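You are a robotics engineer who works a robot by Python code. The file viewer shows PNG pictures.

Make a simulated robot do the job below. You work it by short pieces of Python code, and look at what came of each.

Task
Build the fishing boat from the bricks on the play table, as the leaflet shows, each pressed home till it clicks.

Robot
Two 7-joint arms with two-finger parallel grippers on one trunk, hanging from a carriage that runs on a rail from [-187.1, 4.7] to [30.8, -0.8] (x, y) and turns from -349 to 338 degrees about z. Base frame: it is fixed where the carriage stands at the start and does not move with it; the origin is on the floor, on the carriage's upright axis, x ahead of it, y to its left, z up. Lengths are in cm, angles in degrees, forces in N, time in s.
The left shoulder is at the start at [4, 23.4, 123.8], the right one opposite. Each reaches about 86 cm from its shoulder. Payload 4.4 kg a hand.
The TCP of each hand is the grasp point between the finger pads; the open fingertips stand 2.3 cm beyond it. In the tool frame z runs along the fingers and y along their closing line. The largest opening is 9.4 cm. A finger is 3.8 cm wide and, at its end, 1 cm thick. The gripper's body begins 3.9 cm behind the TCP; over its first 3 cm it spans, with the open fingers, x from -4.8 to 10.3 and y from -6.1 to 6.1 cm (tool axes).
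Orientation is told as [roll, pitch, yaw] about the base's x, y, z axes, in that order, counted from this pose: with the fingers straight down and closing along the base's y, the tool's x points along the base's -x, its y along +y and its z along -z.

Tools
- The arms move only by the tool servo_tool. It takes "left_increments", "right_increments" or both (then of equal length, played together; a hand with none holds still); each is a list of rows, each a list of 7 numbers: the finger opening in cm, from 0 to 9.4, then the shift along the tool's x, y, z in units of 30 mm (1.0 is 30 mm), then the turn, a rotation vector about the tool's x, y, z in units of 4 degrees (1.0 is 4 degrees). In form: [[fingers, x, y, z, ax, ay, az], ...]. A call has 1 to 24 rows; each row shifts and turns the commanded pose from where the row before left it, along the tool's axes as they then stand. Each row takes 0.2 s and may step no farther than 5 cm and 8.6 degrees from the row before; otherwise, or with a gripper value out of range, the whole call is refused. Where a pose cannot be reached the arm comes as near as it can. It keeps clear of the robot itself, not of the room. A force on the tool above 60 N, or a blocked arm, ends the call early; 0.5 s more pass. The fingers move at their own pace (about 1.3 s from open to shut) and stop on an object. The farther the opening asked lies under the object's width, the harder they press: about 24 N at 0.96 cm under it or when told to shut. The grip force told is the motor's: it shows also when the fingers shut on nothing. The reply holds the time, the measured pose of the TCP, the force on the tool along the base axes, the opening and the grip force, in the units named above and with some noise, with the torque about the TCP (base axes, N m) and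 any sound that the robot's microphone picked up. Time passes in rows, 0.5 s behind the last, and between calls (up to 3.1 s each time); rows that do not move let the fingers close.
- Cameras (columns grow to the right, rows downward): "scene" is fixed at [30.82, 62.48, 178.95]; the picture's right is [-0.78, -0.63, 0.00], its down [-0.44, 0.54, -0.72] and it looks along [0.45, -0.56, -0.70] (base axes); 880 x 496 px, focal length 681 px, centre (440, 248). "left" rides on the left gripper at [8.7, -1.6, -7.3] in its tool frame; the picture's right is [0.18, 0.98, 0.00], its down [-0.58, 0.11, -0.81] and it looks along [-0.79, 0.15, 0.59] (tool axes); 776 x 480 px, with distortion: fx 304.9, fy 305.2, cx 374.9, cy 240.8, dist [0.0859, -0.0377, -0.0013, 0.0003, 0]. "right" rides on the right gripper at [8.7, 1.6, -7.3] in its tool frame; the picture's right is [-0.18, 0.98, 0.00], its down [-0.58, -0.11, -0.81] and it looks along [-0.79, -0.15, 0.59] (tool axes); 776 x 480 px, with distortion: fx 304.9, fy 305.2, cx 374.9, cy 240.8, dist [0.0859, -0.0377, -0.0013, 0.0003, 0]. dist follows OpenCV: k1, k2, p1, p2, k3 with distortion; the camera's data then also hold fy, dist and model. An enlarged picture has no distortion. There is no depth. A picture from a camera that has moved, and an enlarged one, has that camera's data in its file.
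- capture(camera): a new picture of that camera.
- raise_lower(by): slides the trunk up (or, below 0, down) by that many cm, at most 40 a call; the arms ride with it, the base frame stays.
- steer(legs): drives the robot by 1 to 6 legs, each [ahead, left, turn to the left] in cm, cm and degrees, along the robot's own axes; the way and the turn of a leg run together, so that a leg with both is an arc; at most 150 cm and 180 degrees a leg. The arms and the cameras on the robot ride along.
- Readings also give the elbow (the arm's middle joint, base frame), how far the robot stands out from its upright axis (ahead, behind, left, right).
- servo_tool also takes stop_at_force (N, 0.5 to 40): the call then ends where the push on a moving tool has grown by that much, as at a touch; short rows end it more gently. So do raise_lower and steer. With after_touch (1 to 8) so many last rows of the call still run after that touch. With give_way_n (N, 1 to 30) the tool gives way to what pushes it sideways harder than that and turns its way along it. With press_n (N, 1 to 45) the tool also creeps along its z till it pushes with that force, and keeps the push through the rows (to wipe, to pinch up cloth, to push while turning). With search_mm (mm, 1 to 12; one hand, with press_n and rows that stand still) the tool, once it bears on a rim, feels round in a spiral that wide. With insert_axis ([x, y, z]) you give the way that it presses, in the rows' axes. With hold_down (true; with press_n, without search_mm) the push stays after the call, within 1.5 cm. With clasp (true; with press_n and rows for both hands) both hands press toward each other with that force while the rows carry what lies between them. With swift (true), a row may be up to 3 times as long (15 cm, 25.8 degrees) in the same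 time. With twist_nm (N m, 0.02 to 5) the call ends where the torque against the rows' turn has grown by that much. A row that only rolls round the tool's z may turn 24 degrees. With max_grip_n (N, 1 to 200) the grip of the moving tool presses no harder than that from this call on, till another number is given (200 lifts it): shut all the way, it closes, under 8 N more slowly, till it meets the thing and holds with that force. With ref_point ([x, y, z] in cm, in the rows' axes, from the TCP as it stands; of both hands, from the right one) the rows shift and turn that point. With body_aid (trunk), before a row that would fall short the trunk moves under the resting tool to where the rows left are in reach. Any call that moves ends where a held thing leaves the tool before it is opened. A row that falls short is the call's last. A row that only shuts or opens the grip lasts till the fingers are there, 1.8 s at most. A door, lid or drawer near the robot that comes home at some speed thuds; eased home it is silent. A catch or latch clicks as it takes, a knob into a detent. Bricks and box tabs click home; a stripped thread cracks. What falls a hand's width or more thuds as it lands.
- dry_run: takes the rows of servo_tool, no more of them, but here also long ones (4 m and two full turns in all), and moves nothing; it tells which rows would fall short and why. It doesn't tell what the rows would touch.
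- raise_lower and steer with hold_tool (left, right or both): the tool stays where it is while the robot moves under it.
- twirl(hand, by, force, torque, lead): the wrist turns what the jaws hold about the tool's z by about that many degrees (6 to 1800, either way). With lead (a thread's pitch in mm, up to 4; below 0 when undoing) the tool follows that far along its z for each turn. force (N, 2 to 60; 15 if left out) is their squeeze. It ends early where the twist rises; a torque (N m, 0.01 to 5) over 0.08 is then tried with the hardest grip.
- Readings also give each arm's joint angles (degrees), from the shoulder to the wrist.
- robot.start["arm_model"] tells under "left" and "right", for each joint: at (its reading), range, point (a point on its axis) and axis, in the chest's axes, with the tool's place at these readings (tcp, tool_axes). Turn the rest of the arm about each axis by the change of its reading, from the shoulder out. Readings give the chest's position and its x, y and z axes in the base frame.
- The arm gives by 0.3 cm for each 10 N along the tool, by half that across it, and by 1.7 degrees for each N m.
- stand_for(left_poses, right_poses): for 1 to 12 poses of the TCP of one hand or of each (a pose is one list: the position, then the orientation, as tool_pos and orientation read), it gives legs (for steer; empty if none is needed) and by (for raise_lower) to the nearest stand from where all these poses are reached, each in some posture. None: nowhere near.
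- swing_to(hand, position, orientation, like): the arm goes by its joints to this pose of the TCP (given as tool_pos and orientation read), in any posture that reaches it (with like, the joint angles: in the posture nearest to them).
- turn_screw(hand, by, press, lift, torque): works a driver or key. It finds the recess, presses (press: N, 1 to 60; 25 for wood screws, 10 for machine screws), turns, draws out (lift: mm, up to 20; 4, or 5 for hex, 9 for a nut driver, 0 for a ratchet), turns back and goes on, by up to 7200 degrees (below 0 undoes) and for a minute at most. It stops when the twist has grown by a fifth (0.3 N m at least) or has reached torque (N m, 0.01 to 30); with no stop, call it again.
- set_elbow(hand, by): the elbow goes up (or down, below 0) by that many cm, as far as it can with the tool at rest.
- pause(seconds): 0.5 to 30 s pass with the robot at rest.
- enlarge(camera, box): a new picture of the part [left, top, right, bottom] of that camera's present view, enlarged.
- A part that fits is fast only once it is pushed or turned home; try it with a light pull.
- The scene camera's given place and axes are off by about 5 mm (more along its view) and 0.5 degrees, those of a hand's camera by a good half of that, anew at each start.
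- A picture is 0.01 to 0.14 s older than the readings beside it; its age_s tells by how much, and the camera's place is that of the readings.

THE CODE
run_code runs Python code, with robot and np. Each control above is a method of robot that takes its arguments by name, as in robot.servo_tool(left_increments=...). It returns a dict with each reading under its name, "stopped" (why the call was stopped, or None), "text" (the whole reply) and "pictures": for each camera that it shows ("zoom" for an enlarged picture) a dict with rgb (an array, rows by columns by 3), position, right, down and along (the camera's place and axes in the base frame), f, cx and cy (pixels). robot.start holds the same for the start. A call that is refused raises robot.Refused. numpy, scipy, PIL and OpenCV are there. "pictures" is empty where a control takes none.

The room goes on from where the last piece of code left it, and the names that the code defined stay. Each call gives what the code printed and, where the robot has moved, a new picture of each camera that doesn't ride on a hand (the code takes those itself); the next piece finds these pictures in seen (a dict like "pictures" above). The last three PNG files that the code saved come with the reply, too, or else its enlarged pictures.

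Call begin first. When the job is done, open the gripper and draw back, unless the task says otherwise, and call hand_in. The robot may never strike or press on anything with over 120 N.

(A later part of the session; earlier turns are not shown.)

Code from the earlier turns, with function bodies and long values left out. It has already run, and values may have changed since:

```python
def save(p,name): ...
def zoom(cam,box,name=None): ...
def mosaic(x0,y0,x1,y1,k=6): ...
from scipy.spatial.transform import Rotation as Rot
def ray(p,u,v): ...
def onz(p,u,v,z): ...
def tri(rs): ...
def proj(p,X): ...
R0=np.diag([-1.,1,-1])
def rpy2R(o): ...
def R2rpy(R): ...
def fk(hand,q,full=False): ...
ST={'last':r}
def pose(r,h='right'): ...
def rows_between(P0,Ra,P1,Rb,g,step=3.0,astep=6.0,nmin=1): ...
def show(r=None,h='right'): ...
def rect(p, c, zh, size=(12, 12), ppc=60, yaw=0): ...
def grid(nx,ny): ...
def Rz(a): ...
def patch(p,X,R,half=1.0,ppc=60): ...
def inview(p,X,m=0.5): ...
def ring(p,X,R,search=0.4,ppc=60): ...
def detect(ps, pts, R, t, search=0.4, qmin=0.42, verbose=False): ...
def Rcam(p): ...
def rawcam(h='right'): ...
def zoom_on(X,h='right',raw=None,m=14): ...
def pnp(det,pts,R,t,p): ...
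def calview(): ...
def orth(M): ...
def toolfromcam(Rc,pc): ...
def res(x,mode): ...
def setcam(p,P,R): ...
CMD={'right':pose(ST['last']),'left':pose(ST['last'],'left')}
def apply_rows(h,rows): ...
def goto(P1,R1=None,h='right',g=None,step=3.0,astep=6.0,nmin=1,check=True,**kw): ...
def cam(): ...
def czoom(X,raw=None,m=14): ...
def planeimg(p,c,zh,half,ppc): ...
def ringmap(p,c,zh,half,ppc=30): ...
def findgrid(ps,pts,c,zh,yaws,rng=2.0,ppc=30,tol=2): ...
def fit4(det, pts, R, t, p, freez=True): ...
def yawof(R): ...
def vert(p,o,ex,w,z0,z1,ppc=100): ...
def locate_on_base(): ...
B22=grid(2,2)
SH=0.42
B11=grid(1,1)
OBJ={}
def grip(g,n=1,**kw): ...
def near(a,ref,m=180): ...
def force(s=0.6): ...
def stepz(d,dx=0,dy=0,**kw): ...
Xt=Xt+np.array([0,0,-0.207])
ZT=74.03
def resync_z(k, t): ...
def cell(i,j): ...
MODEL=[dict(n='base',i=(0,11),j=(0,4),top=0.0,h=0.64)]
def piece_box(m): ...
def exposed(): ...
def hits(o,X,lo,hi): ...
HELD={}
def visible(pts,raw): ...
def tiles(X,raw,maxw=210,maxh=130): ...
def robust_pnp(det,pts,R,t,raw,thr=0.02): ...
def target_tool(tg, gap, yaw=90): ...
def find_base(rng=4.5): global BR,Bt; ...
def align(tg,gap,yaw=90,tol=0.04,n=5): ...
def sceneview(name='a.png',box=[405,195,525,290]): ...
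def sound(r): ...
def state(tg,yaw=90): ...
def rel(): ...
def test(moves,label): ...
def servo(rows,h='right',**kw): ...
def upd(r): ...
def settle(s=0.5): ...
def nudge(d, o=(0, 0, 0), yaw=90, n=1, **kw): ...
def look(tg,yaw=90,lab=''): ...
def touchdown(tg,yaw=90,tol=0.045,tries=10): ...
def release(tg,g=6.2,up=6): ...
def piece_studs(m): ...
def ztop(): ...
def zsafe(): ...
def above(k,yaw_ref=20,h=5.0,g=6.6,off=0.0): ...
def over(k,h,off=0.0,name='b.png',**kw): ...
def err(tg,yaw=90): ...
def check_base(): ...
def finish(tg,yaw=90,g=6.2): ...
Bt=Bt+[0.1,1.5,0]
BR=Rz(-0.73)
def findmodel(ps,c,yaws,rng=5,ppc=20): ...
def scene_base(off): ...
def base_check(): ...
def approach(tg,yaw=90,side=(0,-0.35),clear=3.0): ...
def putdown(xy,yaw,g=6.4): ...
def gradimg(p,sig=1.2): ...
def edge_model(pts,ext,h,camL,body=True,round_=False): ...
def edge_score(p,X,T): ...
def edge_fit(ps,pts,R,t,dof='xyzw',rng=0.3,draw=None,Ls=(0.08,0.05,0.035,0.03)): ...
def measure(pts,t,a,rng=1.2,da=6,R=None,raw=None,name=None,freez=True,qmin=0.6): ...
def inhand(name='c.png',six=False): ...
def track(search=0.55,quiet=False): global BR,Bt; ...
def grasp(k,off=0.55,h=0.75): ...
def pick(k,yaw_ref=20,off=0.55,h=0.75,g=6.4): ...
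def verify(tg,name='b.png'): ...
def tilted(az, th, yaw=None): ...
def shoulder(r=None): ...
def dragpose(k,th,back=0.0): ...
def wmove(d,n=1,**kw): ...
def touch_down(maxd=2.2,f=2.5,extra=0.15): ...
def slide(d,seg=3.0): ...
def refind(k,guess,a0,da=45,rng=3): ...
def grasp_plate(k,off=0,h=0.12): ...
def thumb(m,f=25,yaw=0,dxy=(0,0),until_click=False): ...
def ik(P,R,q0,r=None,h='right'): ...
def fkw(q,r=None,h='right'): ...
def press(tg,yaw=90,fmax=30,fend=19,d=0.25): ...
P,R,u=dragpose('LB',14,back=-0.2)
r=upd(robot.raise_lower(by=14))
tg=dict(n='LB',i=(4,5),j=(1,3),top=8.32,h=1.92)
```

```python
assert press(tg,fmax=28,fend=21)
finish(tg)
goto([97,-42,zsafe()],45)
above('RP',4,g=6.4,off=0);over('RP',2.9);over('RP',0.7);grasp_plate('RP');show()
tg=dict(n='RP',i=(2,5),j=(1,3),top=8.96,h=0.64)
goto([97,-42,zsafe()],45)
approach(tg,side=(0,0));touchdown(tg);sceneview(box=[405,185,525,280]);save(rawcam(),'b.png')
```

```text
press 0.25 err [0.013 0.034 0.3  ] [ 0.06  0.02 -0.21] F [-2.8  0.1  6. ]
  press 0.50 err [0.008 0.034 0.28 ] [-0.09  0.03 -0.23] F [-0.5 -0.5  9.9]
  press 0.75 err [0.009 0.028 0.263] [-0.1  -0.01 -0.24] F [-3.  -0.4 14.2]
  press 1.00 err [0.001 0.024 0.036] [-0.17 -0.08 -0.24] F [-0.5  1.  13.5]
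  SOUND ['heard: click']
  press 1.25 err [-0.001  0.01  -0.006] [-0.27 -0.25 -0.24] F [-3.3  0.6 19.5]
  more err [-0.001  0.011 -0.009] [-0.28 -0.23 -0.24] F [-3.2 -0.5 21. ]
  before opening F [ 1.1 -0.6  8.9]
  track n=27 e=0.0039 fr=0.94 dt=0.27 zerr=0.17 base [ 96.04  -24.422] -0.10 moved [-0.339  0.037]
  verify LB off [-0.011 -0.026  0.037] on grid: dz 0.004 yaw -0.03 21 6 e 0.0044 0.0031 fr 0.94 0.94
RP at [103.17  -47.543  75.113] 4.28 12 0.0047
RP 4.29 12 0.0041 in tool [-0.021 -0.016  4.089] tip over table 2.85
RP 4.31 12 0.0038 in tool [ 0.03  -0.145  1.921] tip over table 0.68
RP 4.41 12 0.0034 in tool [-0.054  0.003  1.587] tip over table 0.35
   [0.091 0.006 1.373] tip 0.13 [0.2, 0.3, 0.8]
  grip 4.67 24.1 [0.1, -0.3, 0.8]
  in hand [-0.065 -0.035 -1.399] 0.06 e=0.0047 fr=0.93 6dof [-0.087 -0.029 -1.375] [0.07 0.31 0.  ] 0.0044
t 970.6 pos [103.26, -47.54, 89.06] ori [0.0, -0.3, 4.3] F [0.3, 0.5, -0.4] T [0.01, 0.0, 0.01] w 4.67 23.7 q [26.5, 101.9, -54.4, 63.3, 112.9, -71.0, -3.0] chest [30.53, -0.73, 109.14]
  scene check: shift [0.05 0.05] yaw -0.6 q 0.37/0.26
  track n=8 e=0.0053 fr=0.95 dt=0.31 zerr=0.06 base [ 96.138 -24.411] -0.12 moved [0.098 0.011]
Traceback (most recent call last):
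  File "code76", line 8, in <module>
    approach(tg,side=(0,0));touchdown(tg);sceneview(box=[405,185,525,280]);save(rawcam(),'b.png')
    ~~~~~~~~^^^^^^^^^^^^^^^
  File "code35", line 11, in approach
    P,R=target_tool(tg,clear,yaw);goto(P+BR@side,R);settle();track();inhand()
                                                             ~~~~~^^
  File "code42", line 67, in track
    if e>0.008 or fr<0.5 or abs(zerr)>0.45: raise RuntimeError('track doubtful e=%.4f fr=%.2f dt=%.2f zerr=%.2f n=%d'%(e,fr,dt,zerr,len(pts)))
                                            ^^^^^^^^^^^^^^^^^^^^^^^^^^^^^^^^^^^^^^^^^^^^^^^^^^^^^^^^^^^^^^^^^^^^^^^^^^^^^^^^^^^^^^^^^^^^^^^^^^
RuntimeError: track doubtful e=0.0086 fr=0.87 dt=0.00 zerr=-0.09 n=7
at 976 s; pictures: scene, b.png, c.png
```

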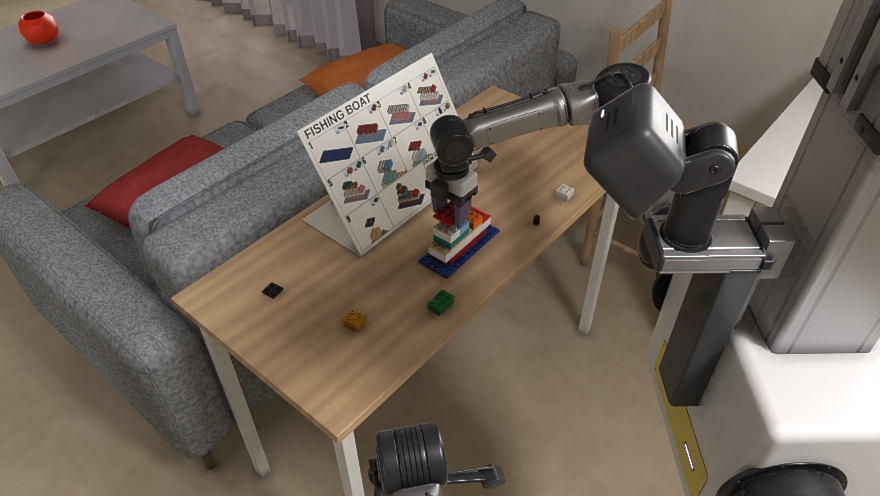

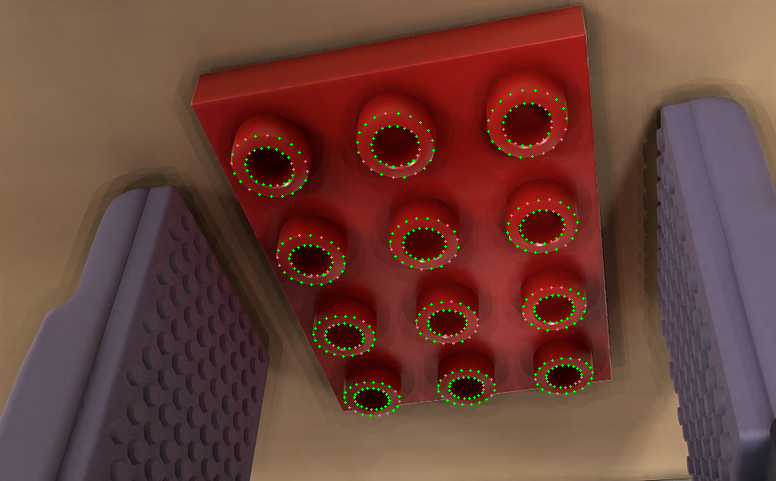

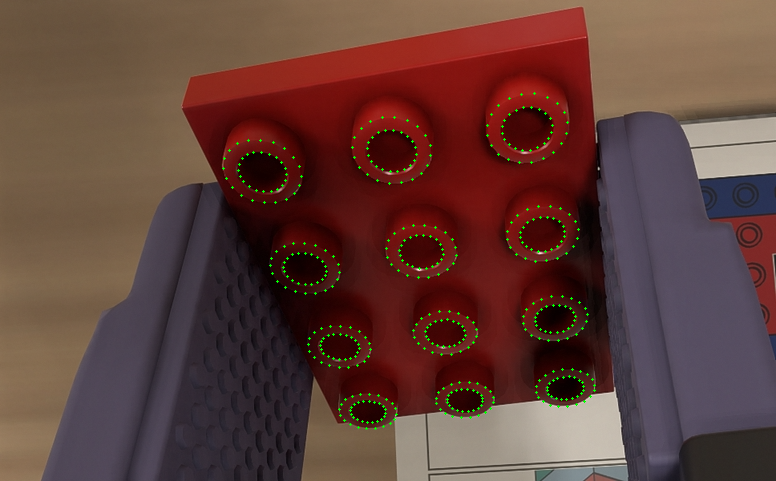

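```python
raw=cam();pts=exposed();pts=pts[visible(pts,raw)];print(pts)
ps=tiles(pts@BR.T+Bt,raw)
for dof in ('xyzw','xyzuvw'):
    R_,t_,e,fr=edge_fit(ps,pts,BR,Bt,dof,0.4,Ls=(0.14,0.1,0.07,0.05,0.035),draw='b.png');top=piece_studs(tg).mean(0)
    print(dof,R_@top+t_,Rot.from_matrix(R_).as_euler('xyz',degrees=True),e,fr)
save(raw,'a.png');show()
```

```text
[[-3.2   5.6   0.  ]
 [-3.2   4.    0.  ]
 [-3.2   2.4   0.  ]
 [ 1.6  -0.8   4.48]
 [-1.6   0.8   8.32]
 [ 0.    0.8   8.32]
 [ 1.6   0.8   8.32]]
xyzw [ 96.111 -21.197  84.139] [ 0.     0.    -0.147] 0.008192564099086287 0.8696428571428572
xyzuvw [ 96.14  -21.179  84.074] [ 0.071  0.234 -0.113] 0.005380479217289078 0.9285714285714286
t 976.2 pos [96.08, -21.11, 88.18] ori [0.1, 0.0, 90.0] F [-0.2, 0.0, 0.0] T [0.01, 0.02, -0.01] w 4.67 24.2 q [29.2, 94.4, -40.5, 104.3, 91.0, -78.3, -38.5] chest [30.53, -0.73, 109.14]
at 976 s; pictures: b.png, a.png
```

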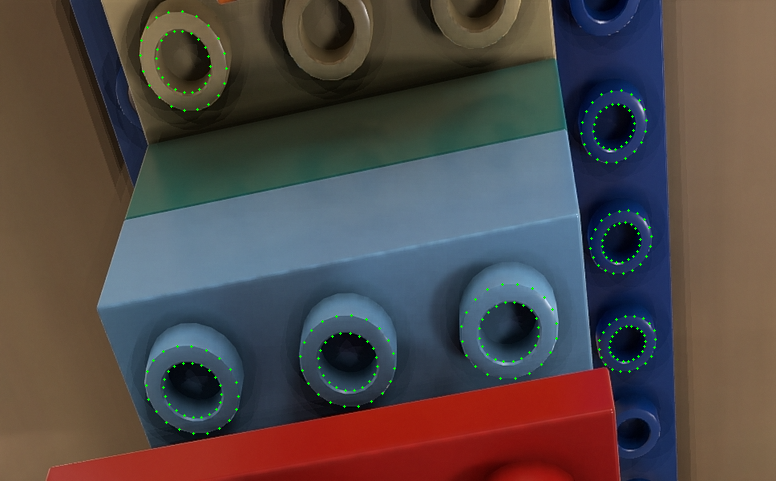

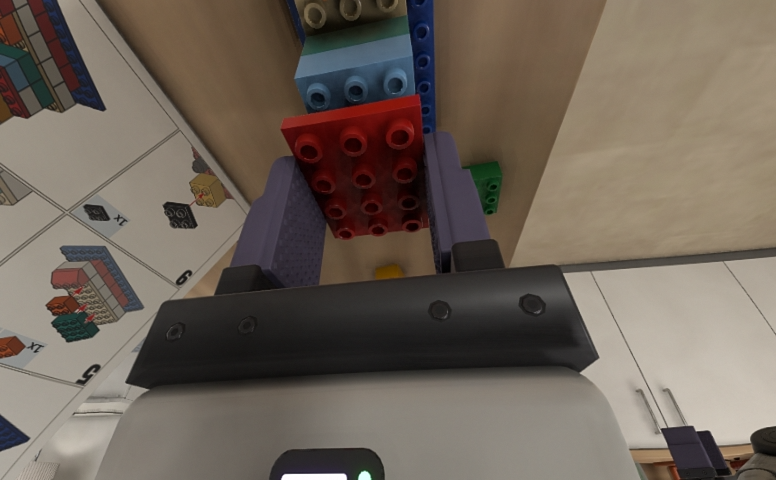

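```python
def track(search=0.55,quiet=False):
    global BR,Bt
    raw=cam();pts=exposed();pts=pts[visible(pts,raw)]
    if len(pts)<3: raise RuntimeError('track: %d visible'%len(pts))
    ps=tiles(pts@BR.T+Bt,raw);ST['tiles']=ps;P,R=CMD['right']
    R_,t_,e,fr=edge_fit(ps,pts,BR,Bt,'xyzw',0.4,Ls=(0.14,0.1,0.07,0.05,0.035));dt=0
    if len(pts)>=5:
        R6,t6,e6,fr6=edge_fit(ps,pts,R_,t_,'xyzuvw',0,Ls=(0.08,0.05,0.035,0.03));dt=np.degrees(np.arccos(min(1,R6[2,2])))
        if dt<0.7: R_,t_,e,fr=R6,t6,e6,fr6
    Rm=R_.T@R;Pm=R_.T@(P-t_);ya=yawof(R_)
    nBR=Rz(ya);nBt=np.r_[(P-nBR@Pm)[:2],ZT+0.64+SH];zerr=(nBR@Pm+nBt-P)[2]
    if e>0.009 or fr<0.5 or abs(zerr)>0.45: raise RuntimeError('track doubtful e=%.4f fr=%.2f dt=%.2f zerr=%.2f n=%d'%(e,fr,dt,zerr,len(pts)))
    ST['trk']='n=%d dt=%.2f'%(len(pts),dt)
    if not quiet: print('  track n=%d e=%.4f fr=%.2f dt=%.2f zerr=%.2f base %s %.2f moved %s'%(len(pts),e,fr,dt,zerr,nBt[:2],ya,(nBt-Bt)[:2]))
    BR,Bt=nBR,nBt;CMD['right']=(BR@Pm+Bt,BR@Rm)
    return Pm,Rm
def look(tg,yaw=90,lab=''):
    F,T=force(0.5);track(0.5,quiet=True);e,o=err(tg,yaw);print('  %s err'%lab,e,o.round(2),'F',F,ST['trk']);return e,o,F
track();inhand()
r=goto(*target_tool(tg,1.0),step=0.7,stop_at_force=5);assert not r['stopped']
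settle();base_check();touchdown(tg);sceneview(box=[405,185,525,280]);save(rawcam(),'b.png')
```

```text
track n=7 e=0.0056 fr=0.93 dt=0.24 zerr=-0.02 base [ 96.151 -24.383] -0.11 moved [0.013 0.028]
  in hand [-0.062 -0.034 -1.4  ] -0.01 e=0.0046 fr=0.90 6dof [-0.088 -0.028 -1.374] [ 0.03  0.35 -0.06] 0.0043
  scene check: shift [-0.05  0.  ] yaw -0.6 q 0.25/0.18
  start err [0.072 0.07  1.08 ] [ 0.2  -0.1  -0.17] F [-0.9 -1.2 -1.3] n=3 dt=0.00
Traceback (most recent call last):
  File "code78", line 22, in <module>
    settle();base_check();touchdown(tg);sceneview(box=[405,185,525,280]);save(rawcam(),'b.png')
                          ~~~~~~~~~^^^^
  File "code30", line 45, in touchdown
    nudge([-e[0],-e[1],0.8-e[2]],-o,yaw);e,o,F=look(tg,yaw,'hover')
                                               ~~~~^^^^^^^^^^^^^^^^
  File "code78", line 19, in look
    F,T=force(0.5);track(0.5,quiet=True);e,o=err(tg,yaw);print('  %s err'%lab,e,o.round(2),'F',F,ST['trk']);return e,o,F
                   ~~~~~^^^^^^^^^^^^^^^^
  File "code78", line 5, in track
    if len(pts)<3: raise RuntimeError('track: %d visible'%len(pts))
                   ^^^^^^^^^^^^^^^^^^^^^^^^^^^^^^^^^^^^^^^^^^^^^^^^
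RuntimeError: track: 2 visible
at 979 s; pictures: scene, c.png
```

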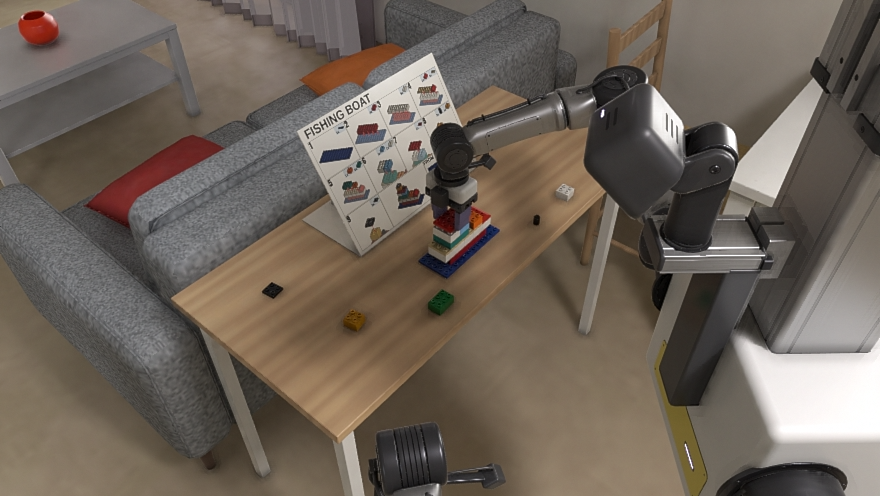

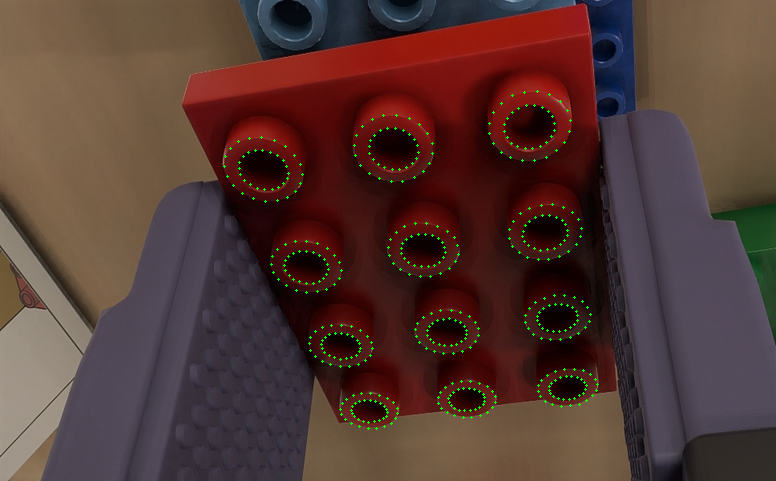

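```python
raw=cam();save(raw,'a.png');z=zoom('right',[260,0,470,135],'b.png');show()
pts=exposed();print(pts[visible(pts,raw)])
```

```text
t 979.3 pos [96.12, -21.18, 86.36] ori [0.2, -0.1, 89.6] F [0.5, 0.5, 0.1] T [0.01, -0.02, 0.01] w 4.67 23.9 q [28.0, 93.6, -41.7, 103.7, 90.1, -76.1, -38.4] chest [30.53, -0.73, 109.14]
[[-3.2   2.4   0.  ]
 [ 1.6  -0.8   4.48]]
at 979 s; pictures: a.png, b.png
```

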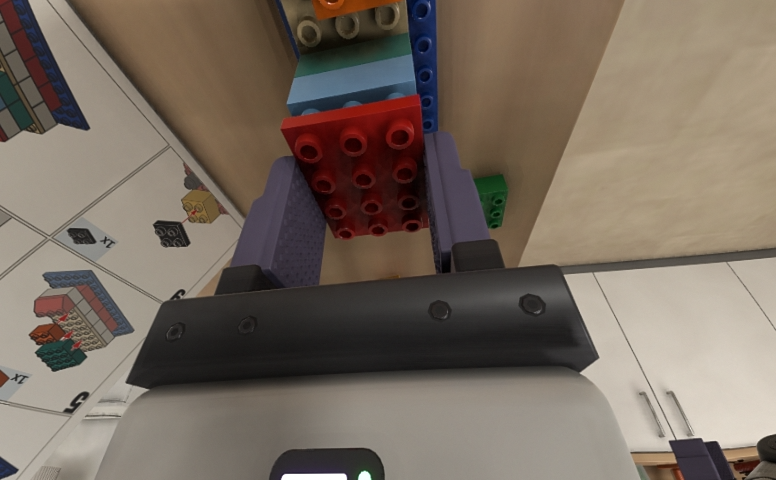

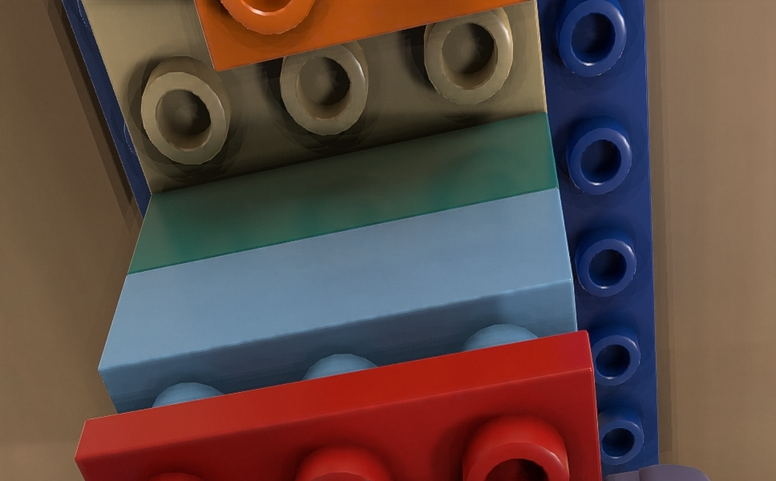

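```python
def visible(pts,raw,mg=0.2):
    P,R=CMD['right'];ok=np.ones(len(pts),bool);w=ST['last']['right_gripper_width']/2
    tb=[(np.array([-1.9,w-.05,-4]),np.array([1.9,w+1.3,2.3])),(np.array([-1.9,-w-1.3,-4]),np.array([1.9,-w+.05,2.3])),(np.array([-2.6,-6.2,-8]),np.array([2.6,6.2,-3.8]))]
    if HELD:
        c=R0@HELD['t'];e=HELD['ext'];tb.append((c-[e[0],e[1],-0.3],c+[e[0],e[1],SH+HELD['h']]))
    for d in ([mg,0,0],[-mg,0,0],[0,mg,0],[0,-mg,0]):
        X=pts+d;o=BR.T@(raw['position']-Bt)
        for m in MODEL:
            lo,hi=piece_box(m);ok&=~hits(o,X,lo+[.03,.03,0],hi-[.03,.03,0])
        Xw=X@BR.T+Bt;Xt_=(Xw-P)@R
        for lo,hi in tb: ok&=~hits(Xt,Xt_,lo,hi)
        uv=proj(raw,Xw);ok&=(uv[:,0]>3)&(uv[:,0]<773)&(uv[:,1]>3)&(uv[:,1]<477)&((Xw-raw['position'])@raw['along']>3)
    return ok
print(pts[visible(pts,raw)])
touchdown(tg);sceneview(box=[405,185,525,280]);zoom('right',[260,0,470,135],'b.png')
```

```text
[[-3.2   7.2   0.  ]
 [-3.2   5.6   0.  ]
 [-3.2   4.    0.  ]
 [-3.2   2.4   0.  ]
 [-3.2   0.8   0.  ]
 [-1.6  -0.8   4.48]
 [ 0.   -0.8   4.48]
 [ 1.6  -0.8   4.48]]
  start err [-0.013  0.001  0.879] [ 0.15 -0.18 -0.12] F [0.5 0.3 0.6] n=8 dt=0.09
  hover err [ 0.097 -0.076  0.757] [0.01 0.06 0.11] F [ 0.4 -0.1 -0.6] n=8 dt=0.10
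  hover err [-0.039  0.076  0.552] [-0.01  0.04  0.13] F [-0.1  0.8  0.2] n=8 dt=0.12
  touch err [0.032 0.003 0.347] [-0.01  0.05  0.05] F [ 0.2 -0.9 -0.2] n=8 dt=0.19
at 983 s; pictures: scene, a.png, b.png
```

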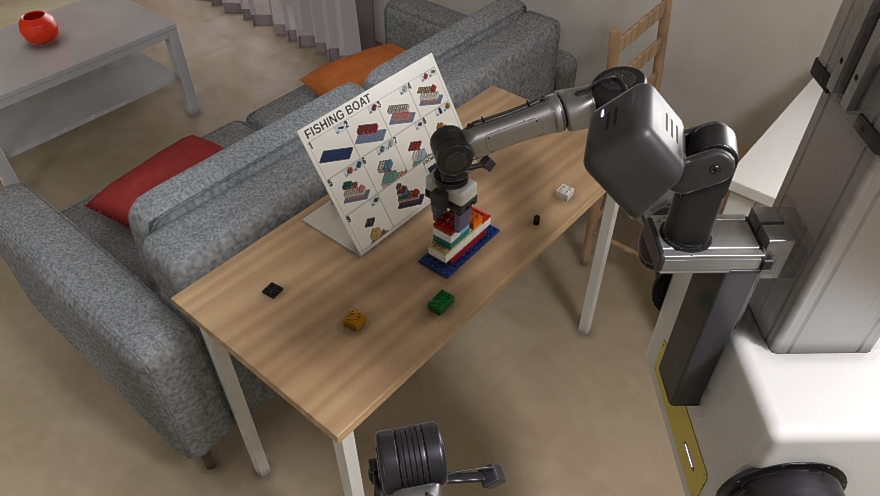

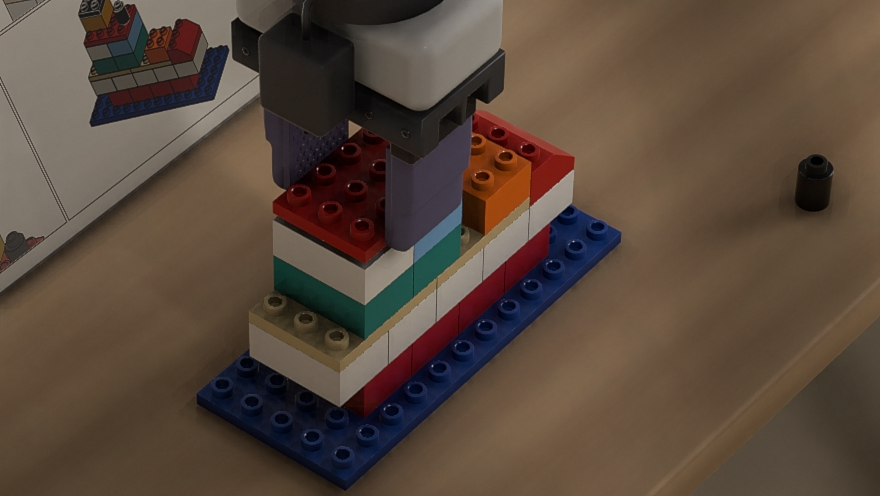

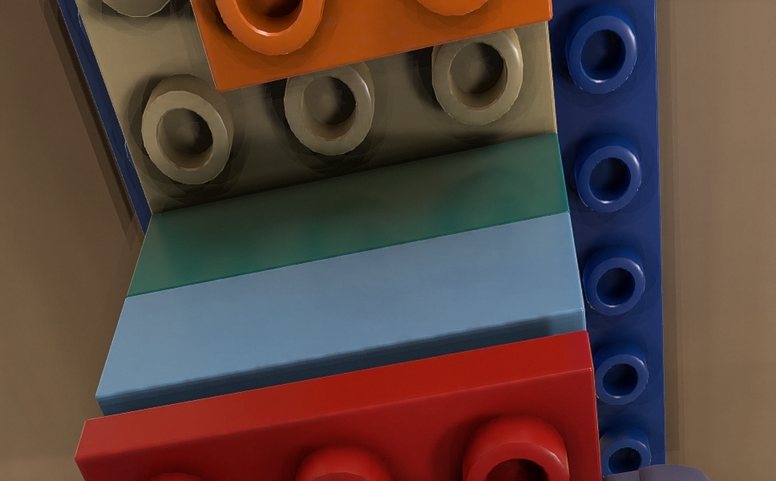

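```python
ok=press(tg,fmax=36,fend=30);print(ok)
sceneview(box=[405,185,525,280]);zoom('right',[260,0,470,135],'b.png')
```

```text
press 0.25 err [0.024 0.008 0.334] [-0.12 -0.   -0.  ] F [ 1.3 -1.3  2.8] n=7 dt=0.02
  press 0.50 err [0.032 0.01  0.31 ] [ 0.03 -0.05 -0.03] F [-1.9 -0.3  9.9] n=7 dt=0.18
  press 0.75 err [0.032 0.006 0.296] [-0.02 -0.18 -0.  ] F [-3.1  0.8 13.8] n=7 dt=0.15
  press 1.00 err [0.033 0.005 0.274] [-0.05 -0.24  0.02] F [-5.1  0.9 20.1] n=7 dt=0.21
  press 1.25 err [0.03  0.008 0.262] [-0.16 -0.23 -0.  ] F [-2.7  1.2 23.8] n=7 dt=0.07
  press 1.50 err [0.035 0.009 0.25 ] [-0.18 -0.23 -0.03] F [-5.3  2.1 27.3] n=7 dt=0.08
  press 1.75 err [ 0.02   0.006 -0.006] [-0.4  -0.19 -0.01] F [-3.5  2.5 27.7] n=7 dt=0.13
  SOUND ['heard: click']
  press 2.00 err [ 0.027  0.008 -0.055] [-0.49 -0.26 -0.05] F [-1.7  1.7 32. ] n=7 dt=0.06
True
at 991 s; pictures: scene, a.png, b.png
```

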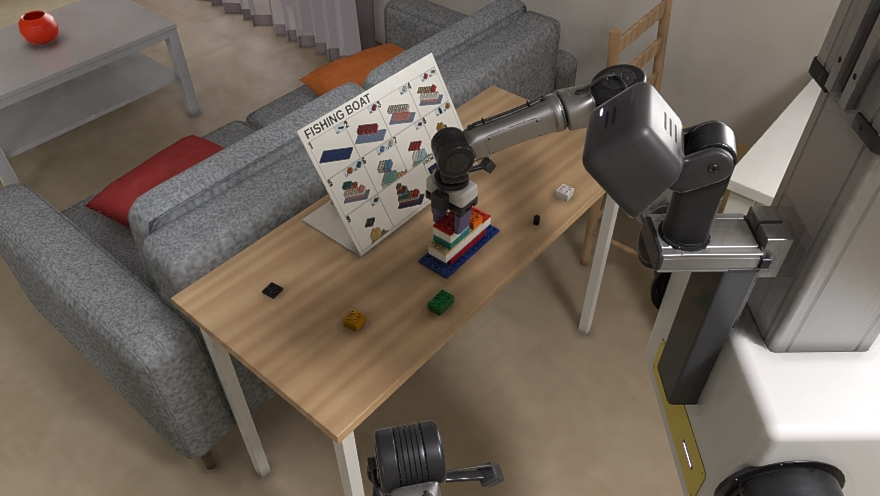

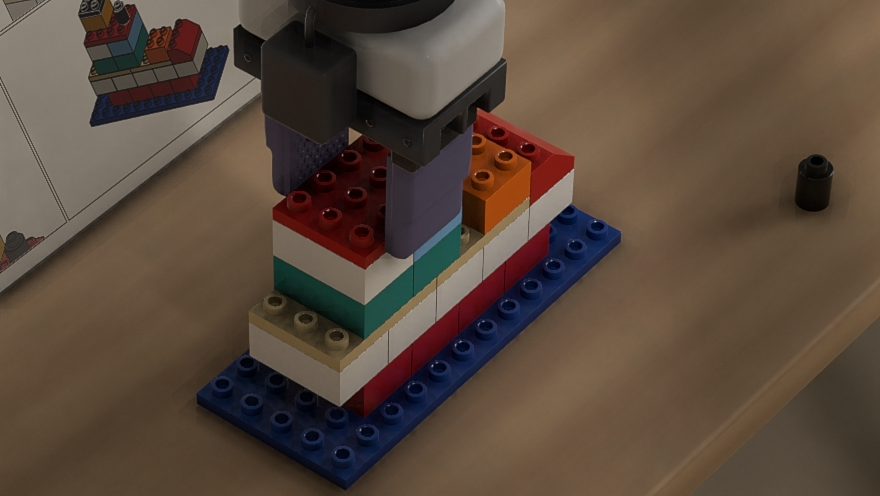

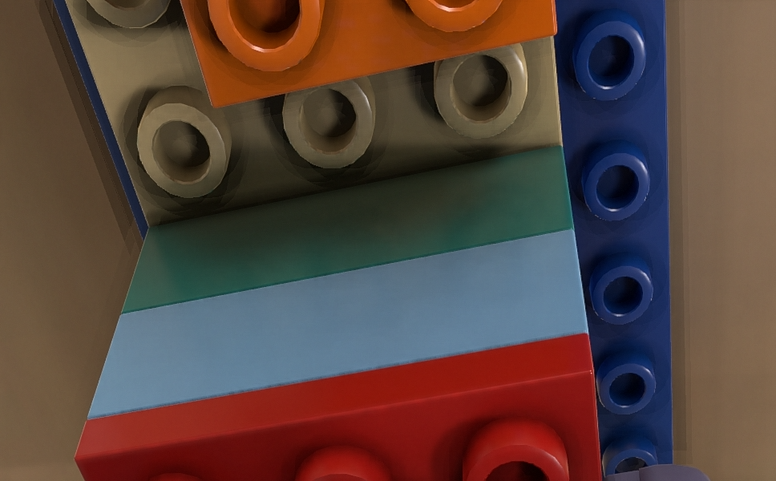

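```python
def release(tg,g=6.2,up=6):
    for i in range(4):
        F,T=force()
        if F[2]<5: break
        dz=min((F[2]-2)*0.042,0.8);cm=ST.get('comp',np.zeros(2));fr=min(1,dz/((F[2])*0.042));nudge(np.r_[-cm*fr,dz],n=2);ST['comp']=cm*(1-fr)
    print('  before opening F',F);ST['comp']=np.zeros(2)
    grip(g);HELD.clear();MODEL.append(tg)
    P,R=CMD['right'];goto(P+[0,0,up],step=1.5,check=False)
def press(tg,yaw=90,fmax=30,fend=19,d=0.25):
    ST['snd']=[];tot=0;F=np.zeros(3);ST['comp']=np.zeros(2)
    def comp(F):
        c=np.clip((BR.T@F)[:2]*0.008,-0.04,0.04)+[-0.06*d,0];ST['comp']=ST['comp']+c;return c
    for i in range(12):
        nudge(np.r_[comp(F),-d]);tot+=d;e,o,F=look(tg,yaw,'press %.2f'%tot)
        if any('click' in s for s in ST['snd']):
            if F[2]<fend and e[2]>-0.12: nudge(np.r_[comp(F),-0.17]);look(tg,yaw,'more')
            return True
        if F[2]>fmax or e[2]<-0.15: break
    return False
ST['comp']=np.array([-0.33,0.05])
finish(tg)
pick('MU',yaw_ref=10,off=0.2,g=4.8,h=0.85)
tg=dict(n='MU',i=(2,3),j=(2,3),top=10.88,h=1.92)
approach(tg,side=(0,0));touchdown(tg);sceneview(box=[405,185,525,280]);save(rawcam(),'b.png');show()
```

```text
before opening F [0.2 1.2 3.1]
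  track n=22 e=0.0041 fr=0.92 dt=0.21 zerr=-0.00 base [ 96.227 -24.475] -0.20 moved [0.028 0.019]
  verify RP off [-0.006 -0.049  0.035] on grid: dz -0.032 yaw 0.02 10 12 e 0.0054 0.0049 fr 0.90 0.94
MU at [98.879  6.044 76.397] 10.21 4 0.0039
MU 10.18 4 0.0038 in tool [0.008 0.019 2.839] tip over table 2.88
MU 10.31 4 0.0034 in tool [-0.197  0.105  0.768] tip over table 0.81
  grip 3.06 24.3 [-0.2, 0.6, 0.4]
  in hand [ 0.194 -0.04  -0.772] -0.24 e=0.0043 fr=0.83 6dof [ 0.17  -0.035 -0.75 ] [ 0.43  0.24 -0.04] 0.0027
  scene check: shift [-0.1  0.1] yaw -0.7 q 0.38/0.28
  track n=9 e=0.0067 fr=0.95 dt=0.18 zerr=0.02 base [ 96.317 -24.454] -0.20 moved [0.09  0.021]
  track n=9 e=0.0037 fr=0.97 dt=0.22 zerr=0.06 base [ 96.181 -24.452] -0.34 moved [-0.136  0.002]
  in hand [ 0.19  -0.037 -0.768] -0.28 e=0.0044 fr=0.85 6dof [ 0.165 -0.033 -0.746] [ 0.43  0.28 -0.08] 0.0034
  scene check: shift [-0.05  0.1 ] yaw -0.3 q 0.32/0.22
  start err [0.062 0.046 1.117] [-0.2   0.05 -0.17] F [-0.5 -0.6  0.4] n=6 dt=0.21
  hover err [-0.044 -0.035  0.716] [-0.19  0.09 -0.15] F [-1.   0.2  0. ] n=6 dt=0.19
  hover err [0.04  0.047 0.629] [-0.    0.1  -0.06] F [-0.5 -0.3 -0.1] n=7 dt=0.95
  touch err [0.012 0.037 0.346] [-0.24 -0.32 -0.16] F [ 0.2  0.3 -0.5] n=7 dt=0.48
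t 1021.3 pos [96.97, -19.71, 87.02] ori [0.0, 0.1, 89.8] F [0.2, 0.3, -0.5] T [0.0, 0.04, -0.01] w 3.06 23.9 q [44.9, 90.3, -54.6, 102.3, 88.1, -80.6, -37.9] chest [30.56, -0.77, 109.1]
at 1021 s; pictures: scene, c.png, a.png, b.png
```

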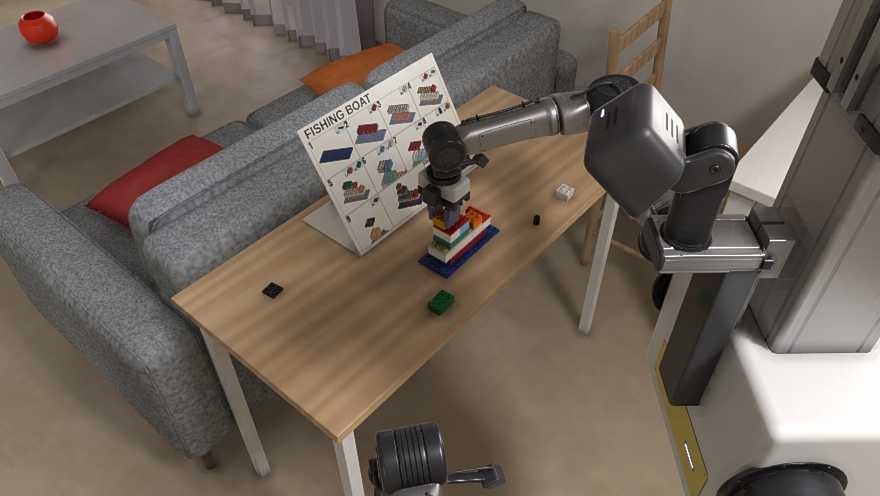

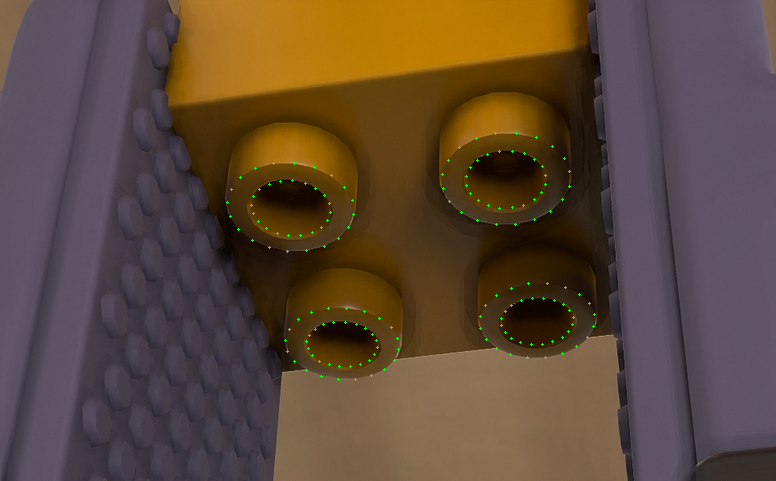

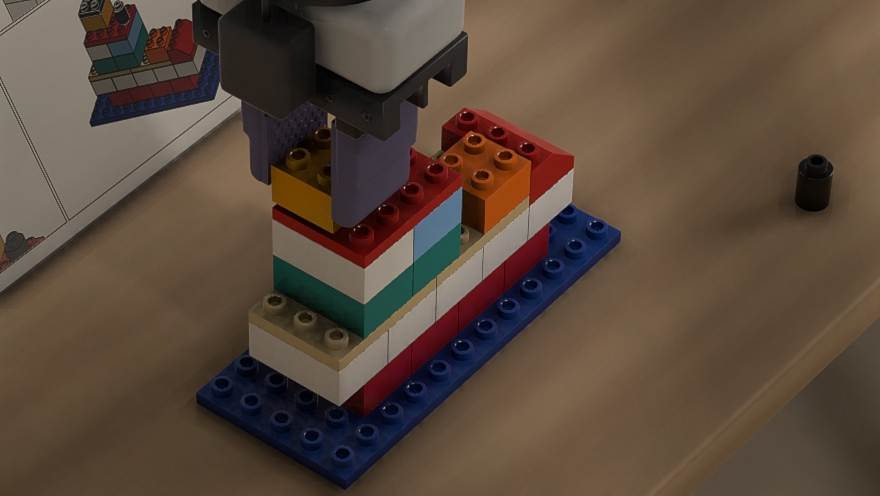

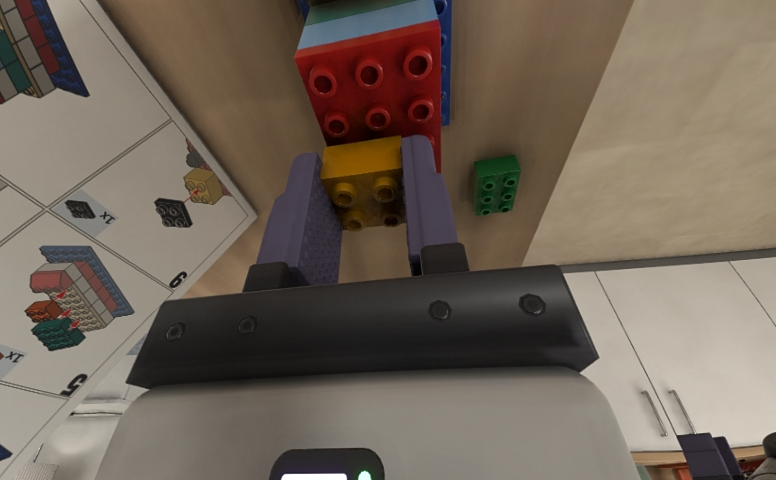

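```python
assert press(tg,fmax=22,fend=16)
finish(tg,g=4.6);sceneview(box=[405,185,525,280])
t,_=OBJ['CY']
goto([t[0]-0.5,t[1],zsafe()],10,g=3.6);goto([t[0]-0.5,t[1],ZT+2.3+4.5],10);settle();track()
t,a,n,e=measure(B11,t,10,name='b.png');print(t,e);OBJ['CY']=(t,10);save(rawcam(),'c.png');show()
```

```text
press 0.25 err [0.013 0.032 0.308] [-0.32 -0.43 -0.17] F [-2.8 -1.1  6.5] n=7 dt=0.53
  press 0.50 err [0.024 0.033 0.242] [ 0.01 -0.51 -0.16] F [-1.1  1.   8.8] n=7 dt=0.59
  SOUND ['heard: click']
  press 0.75 err [0.024 0.033 0.031] [ 0.1  -0.55 -0.13] F [-1.8  1.3  9.2] n=7 dt=0.59
  more err [ 0.02   0.045 -0.008] [ 0.2   0.   -0.03] F [-1.5  0.5 12.5] n=7 dt=1.02
  before opening F [-0.1 -0.5  1.8]
  track n=17 e=0.0056 fr=0.86 dt=0.23 zerr=0.00 base [ 96.069 -24.397] -0.25 moved [-0.18  0.07]
  verify MU off [ 0.014  0.021 -0.018] on grid: dz 0.011 yaw 0.04 8 4 e 0.0060 0.0048 fr 0.95 0.93
  track n=21 e=0.0042 fr=0.87 dt=0.07 zerr=0.08 base [ 95.916 -24.597] -0.25 moved [-0.153 -0.2  ]
[ 86.978 -41.553  76.37 ] 0.0063363483756040785
t 1035.8 pos [86.54, -41.68, 80.69] ori [0.0, 0.4, 9.7] F [-0.6, -0.2, 0.2] T [0.0, -0.01, -0.03] w 3.56 0.1 q [48.0, 116.0, -90.2, 105.7, 99.2, -49.1, 16.1] chest [30.52, -0.64, 109.14]
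at 1036 s; pictures: scene, a.png, b.png, c.png
```

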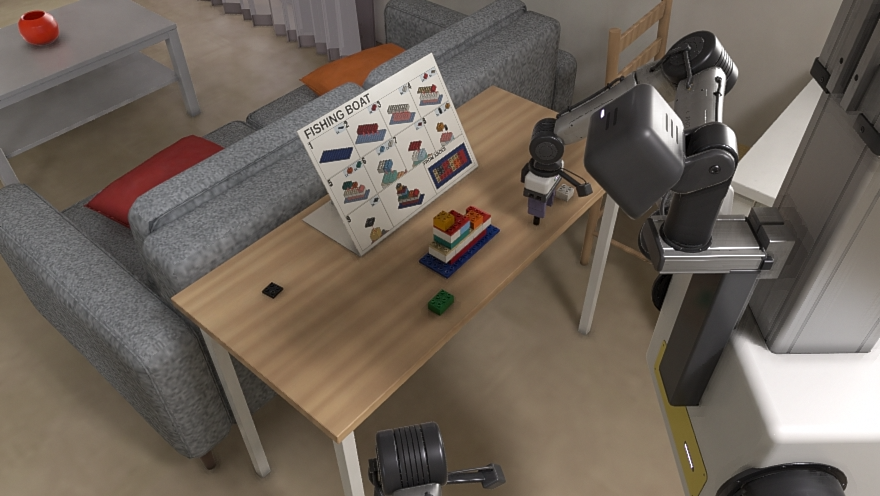

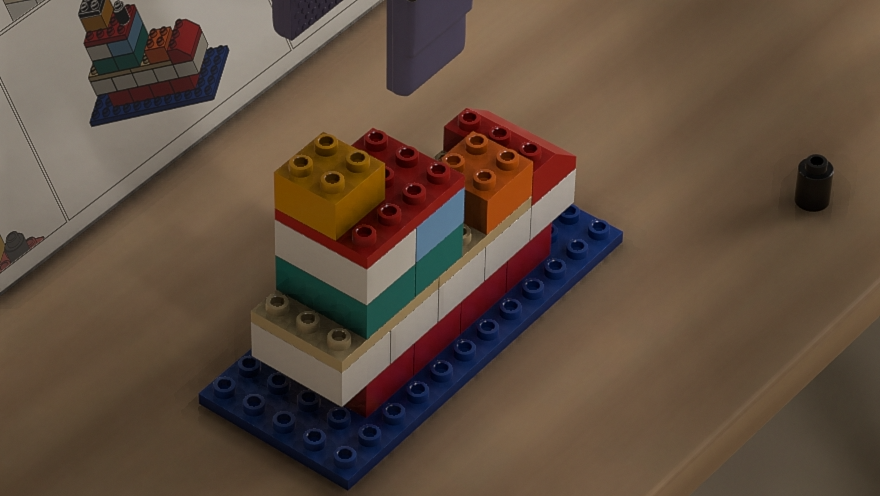

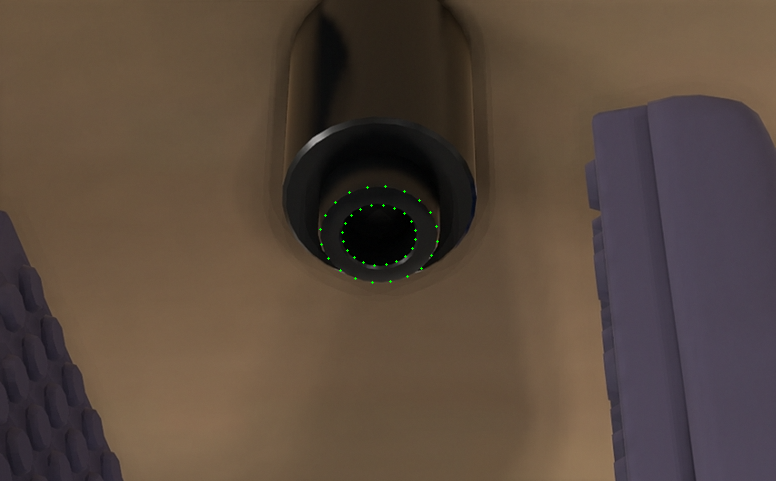

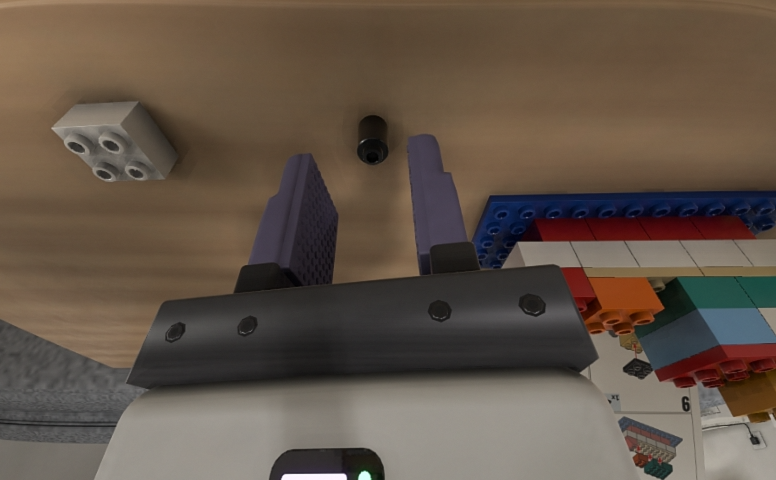

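```python
def cy_look():
    settle();track();t,a,n,e=measure(B11,*OBJ['CY'],0.6,3,name='b.png');OBJ['CY']=(t,10);P,R=CMD['right'];it=R.T@(t-P);print('  in tool',it,'tip %.2f'%(P[2]-2.3-ZT));return it,P[2]-2.3-ZT
t,_=OBJ['CY'];xt=rpy2R([0,0,10])[:,0]
goto(np.r_[(t+0.3*xt)[:2],ZT+2.3+2.7],10);it,hh=cy_look()
t,_=OBJ['CY'];r=goto(np.r_[(t+0.3*xt)[:2],ZT+2.3+0.8],10,step=0.7,stop_at_force=4);assert not r['stopped'];it,hh=cy_look()
for i in range(4):
    if abs(it[1]+0.03)<0.1 and abs(it[0]+0.3)<0.2 and 0.7<hh<0.92: break
    stepz(hh-0.8,it[0]+0.3,(it[1]+0.03)*0.8);it,hh=cy_look()
grip(0);r=settle();show();it,hh=cy_look()
tw,a,n,e=measure(B22,*OBJ['W22']);print('W22 height check',tw[2]-(ZT+2.34),e)
HELD.update(pts=B11,R=np.eye(3),t=np.array([-it[0],it[1],-it[2]]),ext=(0.8,0.8),h=1.92,k='CY');inhand()
P,R=CMD['right'];goto(P+[0,0,3],step=1.0,check=False);goto([P[0],P[1],zsafe()]);settle();inhand();save(rawcam(),'a.png')
```

```text
track n=14 e=0.0032 fr=0.91 dt=0.07 zerr=-0.08 base [ 96.087 -24.454] -0.30 moved [0.171 0.142]
  in tool [-0.2   -0.018  2.556] tip 2.59
  track n=4 e=0.0017 fr=0.90 dt=0.00 zerr=-0.05 base [ 96.031 -24.437] -0.06 moved [-0.056  0.018]
  in tool [-0.439  0.097  0.76 ] tip 0.80
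  track n=4 e=0.0017 fr=0.89 dt=0.00 zerr=-0.13 base [ 95.945 -24.478] -0.11 moved [-0.086 -0.041]
  in tool [-0.252 -0.009  0.755] tip 0.80
t 1041.1 pos [86.76, -41.5, 77.31] ori [0.2, 0.0, 10.3] F [0.7, 0.1, 1.1] T [0.01, 0.0, -0.01] w 1.45 24.0 q [47.2, 112.1, -94.0, 103.2, 98.1, -43.9, 16.4] chest [30.53, -0.64, 109.14]
  track n=4 e=0.0019 fr=0.90 dt=0.00 zerr=-0.14 base [ 95.938 -24.478] -0.11 moved [-0.006 -0.   ]
  in tool [-0.256 -0.025  0.803] tip 0.84
W22 height check -0.011029808586826562 0.0026217858220049595
  in hand [ 0.256 -0.026 -0.803] 0.00 e=0.0061 fr=0.85 
  in hand [ 0.255 -0.027 -0.803] 0.00 e=0.0040 fr=0.74
at 1044 s; pictures: scene, b.png, c.png, a.png
```

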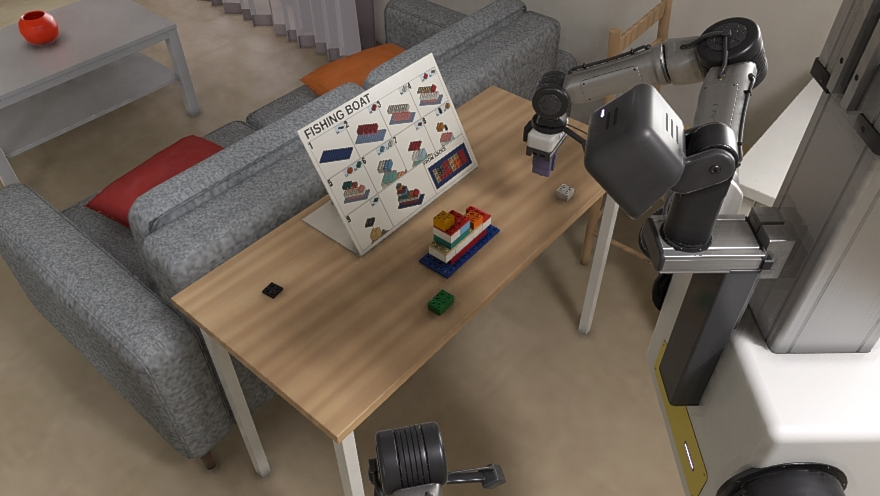

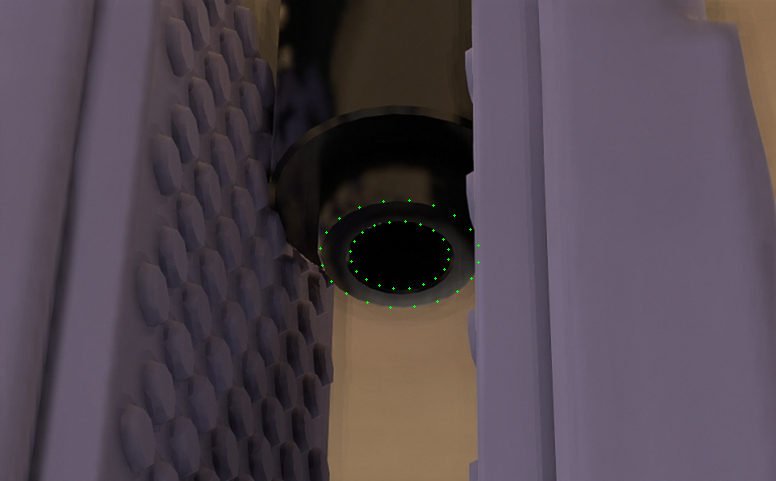

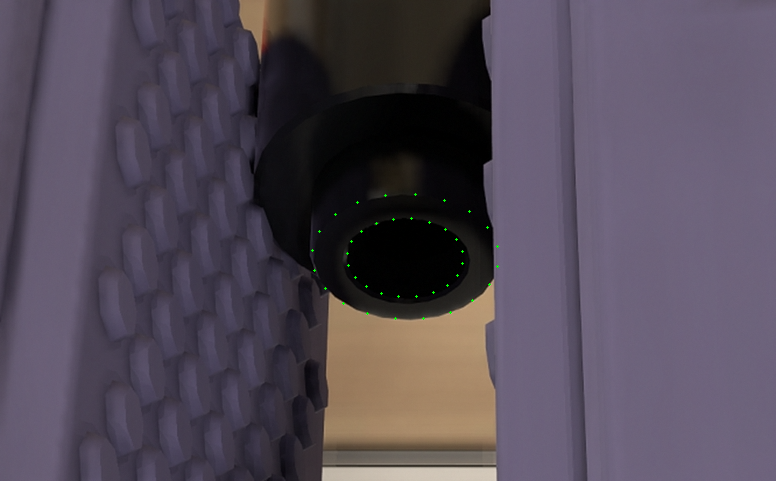

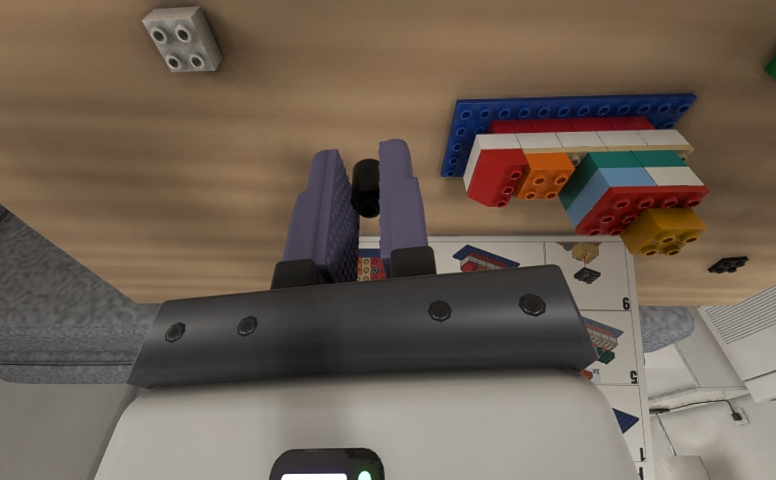

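```python
tg=dict(n='CY',i=(5,5),j=(2,2),top=10.88,h=1.92)
approach(tg,side=(0,-0.1));touchdown(tg);sceneview(box=[405,185,525,280]);save(rawcam(),'b.png');show()
```

```text
scene check: shift [0.1  0.05] yaw -0.6 q 0.36/0.25
  track n=18 e=0.0057 fr=0.95 dt=0.31 zerr=0.01 base [ 96.085 -24.474] -0.17 moved [0.147 0.004]
  track n=16 e=0.0053 fr=0.90 dt=0.20 zerr=0.00 base [ 96.117 -24.408] -0.11 moved [0.032 0.066]
  in hand [ 0.257 -0.03  -0.803] 0.00 e=0.0054 fr=0.76 
  scene check: shift [-0.05  0.  ] yaw -0.1 q 0.35/0.25
  start err [ 0.082 -0.175  0.874] [-0.14 -0.    0.13] F [0.5 0.2 1.3] n=14 dt=0.17
  hover err [0.037 0.053 0.766] [-0.12 -0.01 -0.37] F [-0.3  0.2 -0.3] n=14 dt=0.34
  hover err [-0.078  0.011  0.665] [-0.12  0.02  0.11] F [ 0.6 -0.4 -0.2] n=12 dt=0.36
  touch err [-0.072  0.009  0.434] [-0.12 -0.    0.12] F [-1.2 -0.6  2. ] n=12 dt=0.38
  hover err [0.024 0.027 0.654] [-0.13  0.    0.12] F [-0.1 -0.2  0.8] n=14 dt=0.30
  touch err [0.034 0.024 0.431] [-0.1   0.    0.12] F [ 0.6 -1.   2.1] n=14 dt=0.36
t 1056.6 pos [96.15, -23.98, 87.25] ori [0.2, 0.2, 90.0] F [0.6, -1.0, 2.1] T [0.01, 0.02, -0.02] w 1.45 23.9 q [45.6, 96.4, -59.3, 103.2, 91.4, -76.1, -42.4] chest [30.44, -0.78, 109.2]
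at 1057 s; pictures: scene, c.png, a.png, b.png
```

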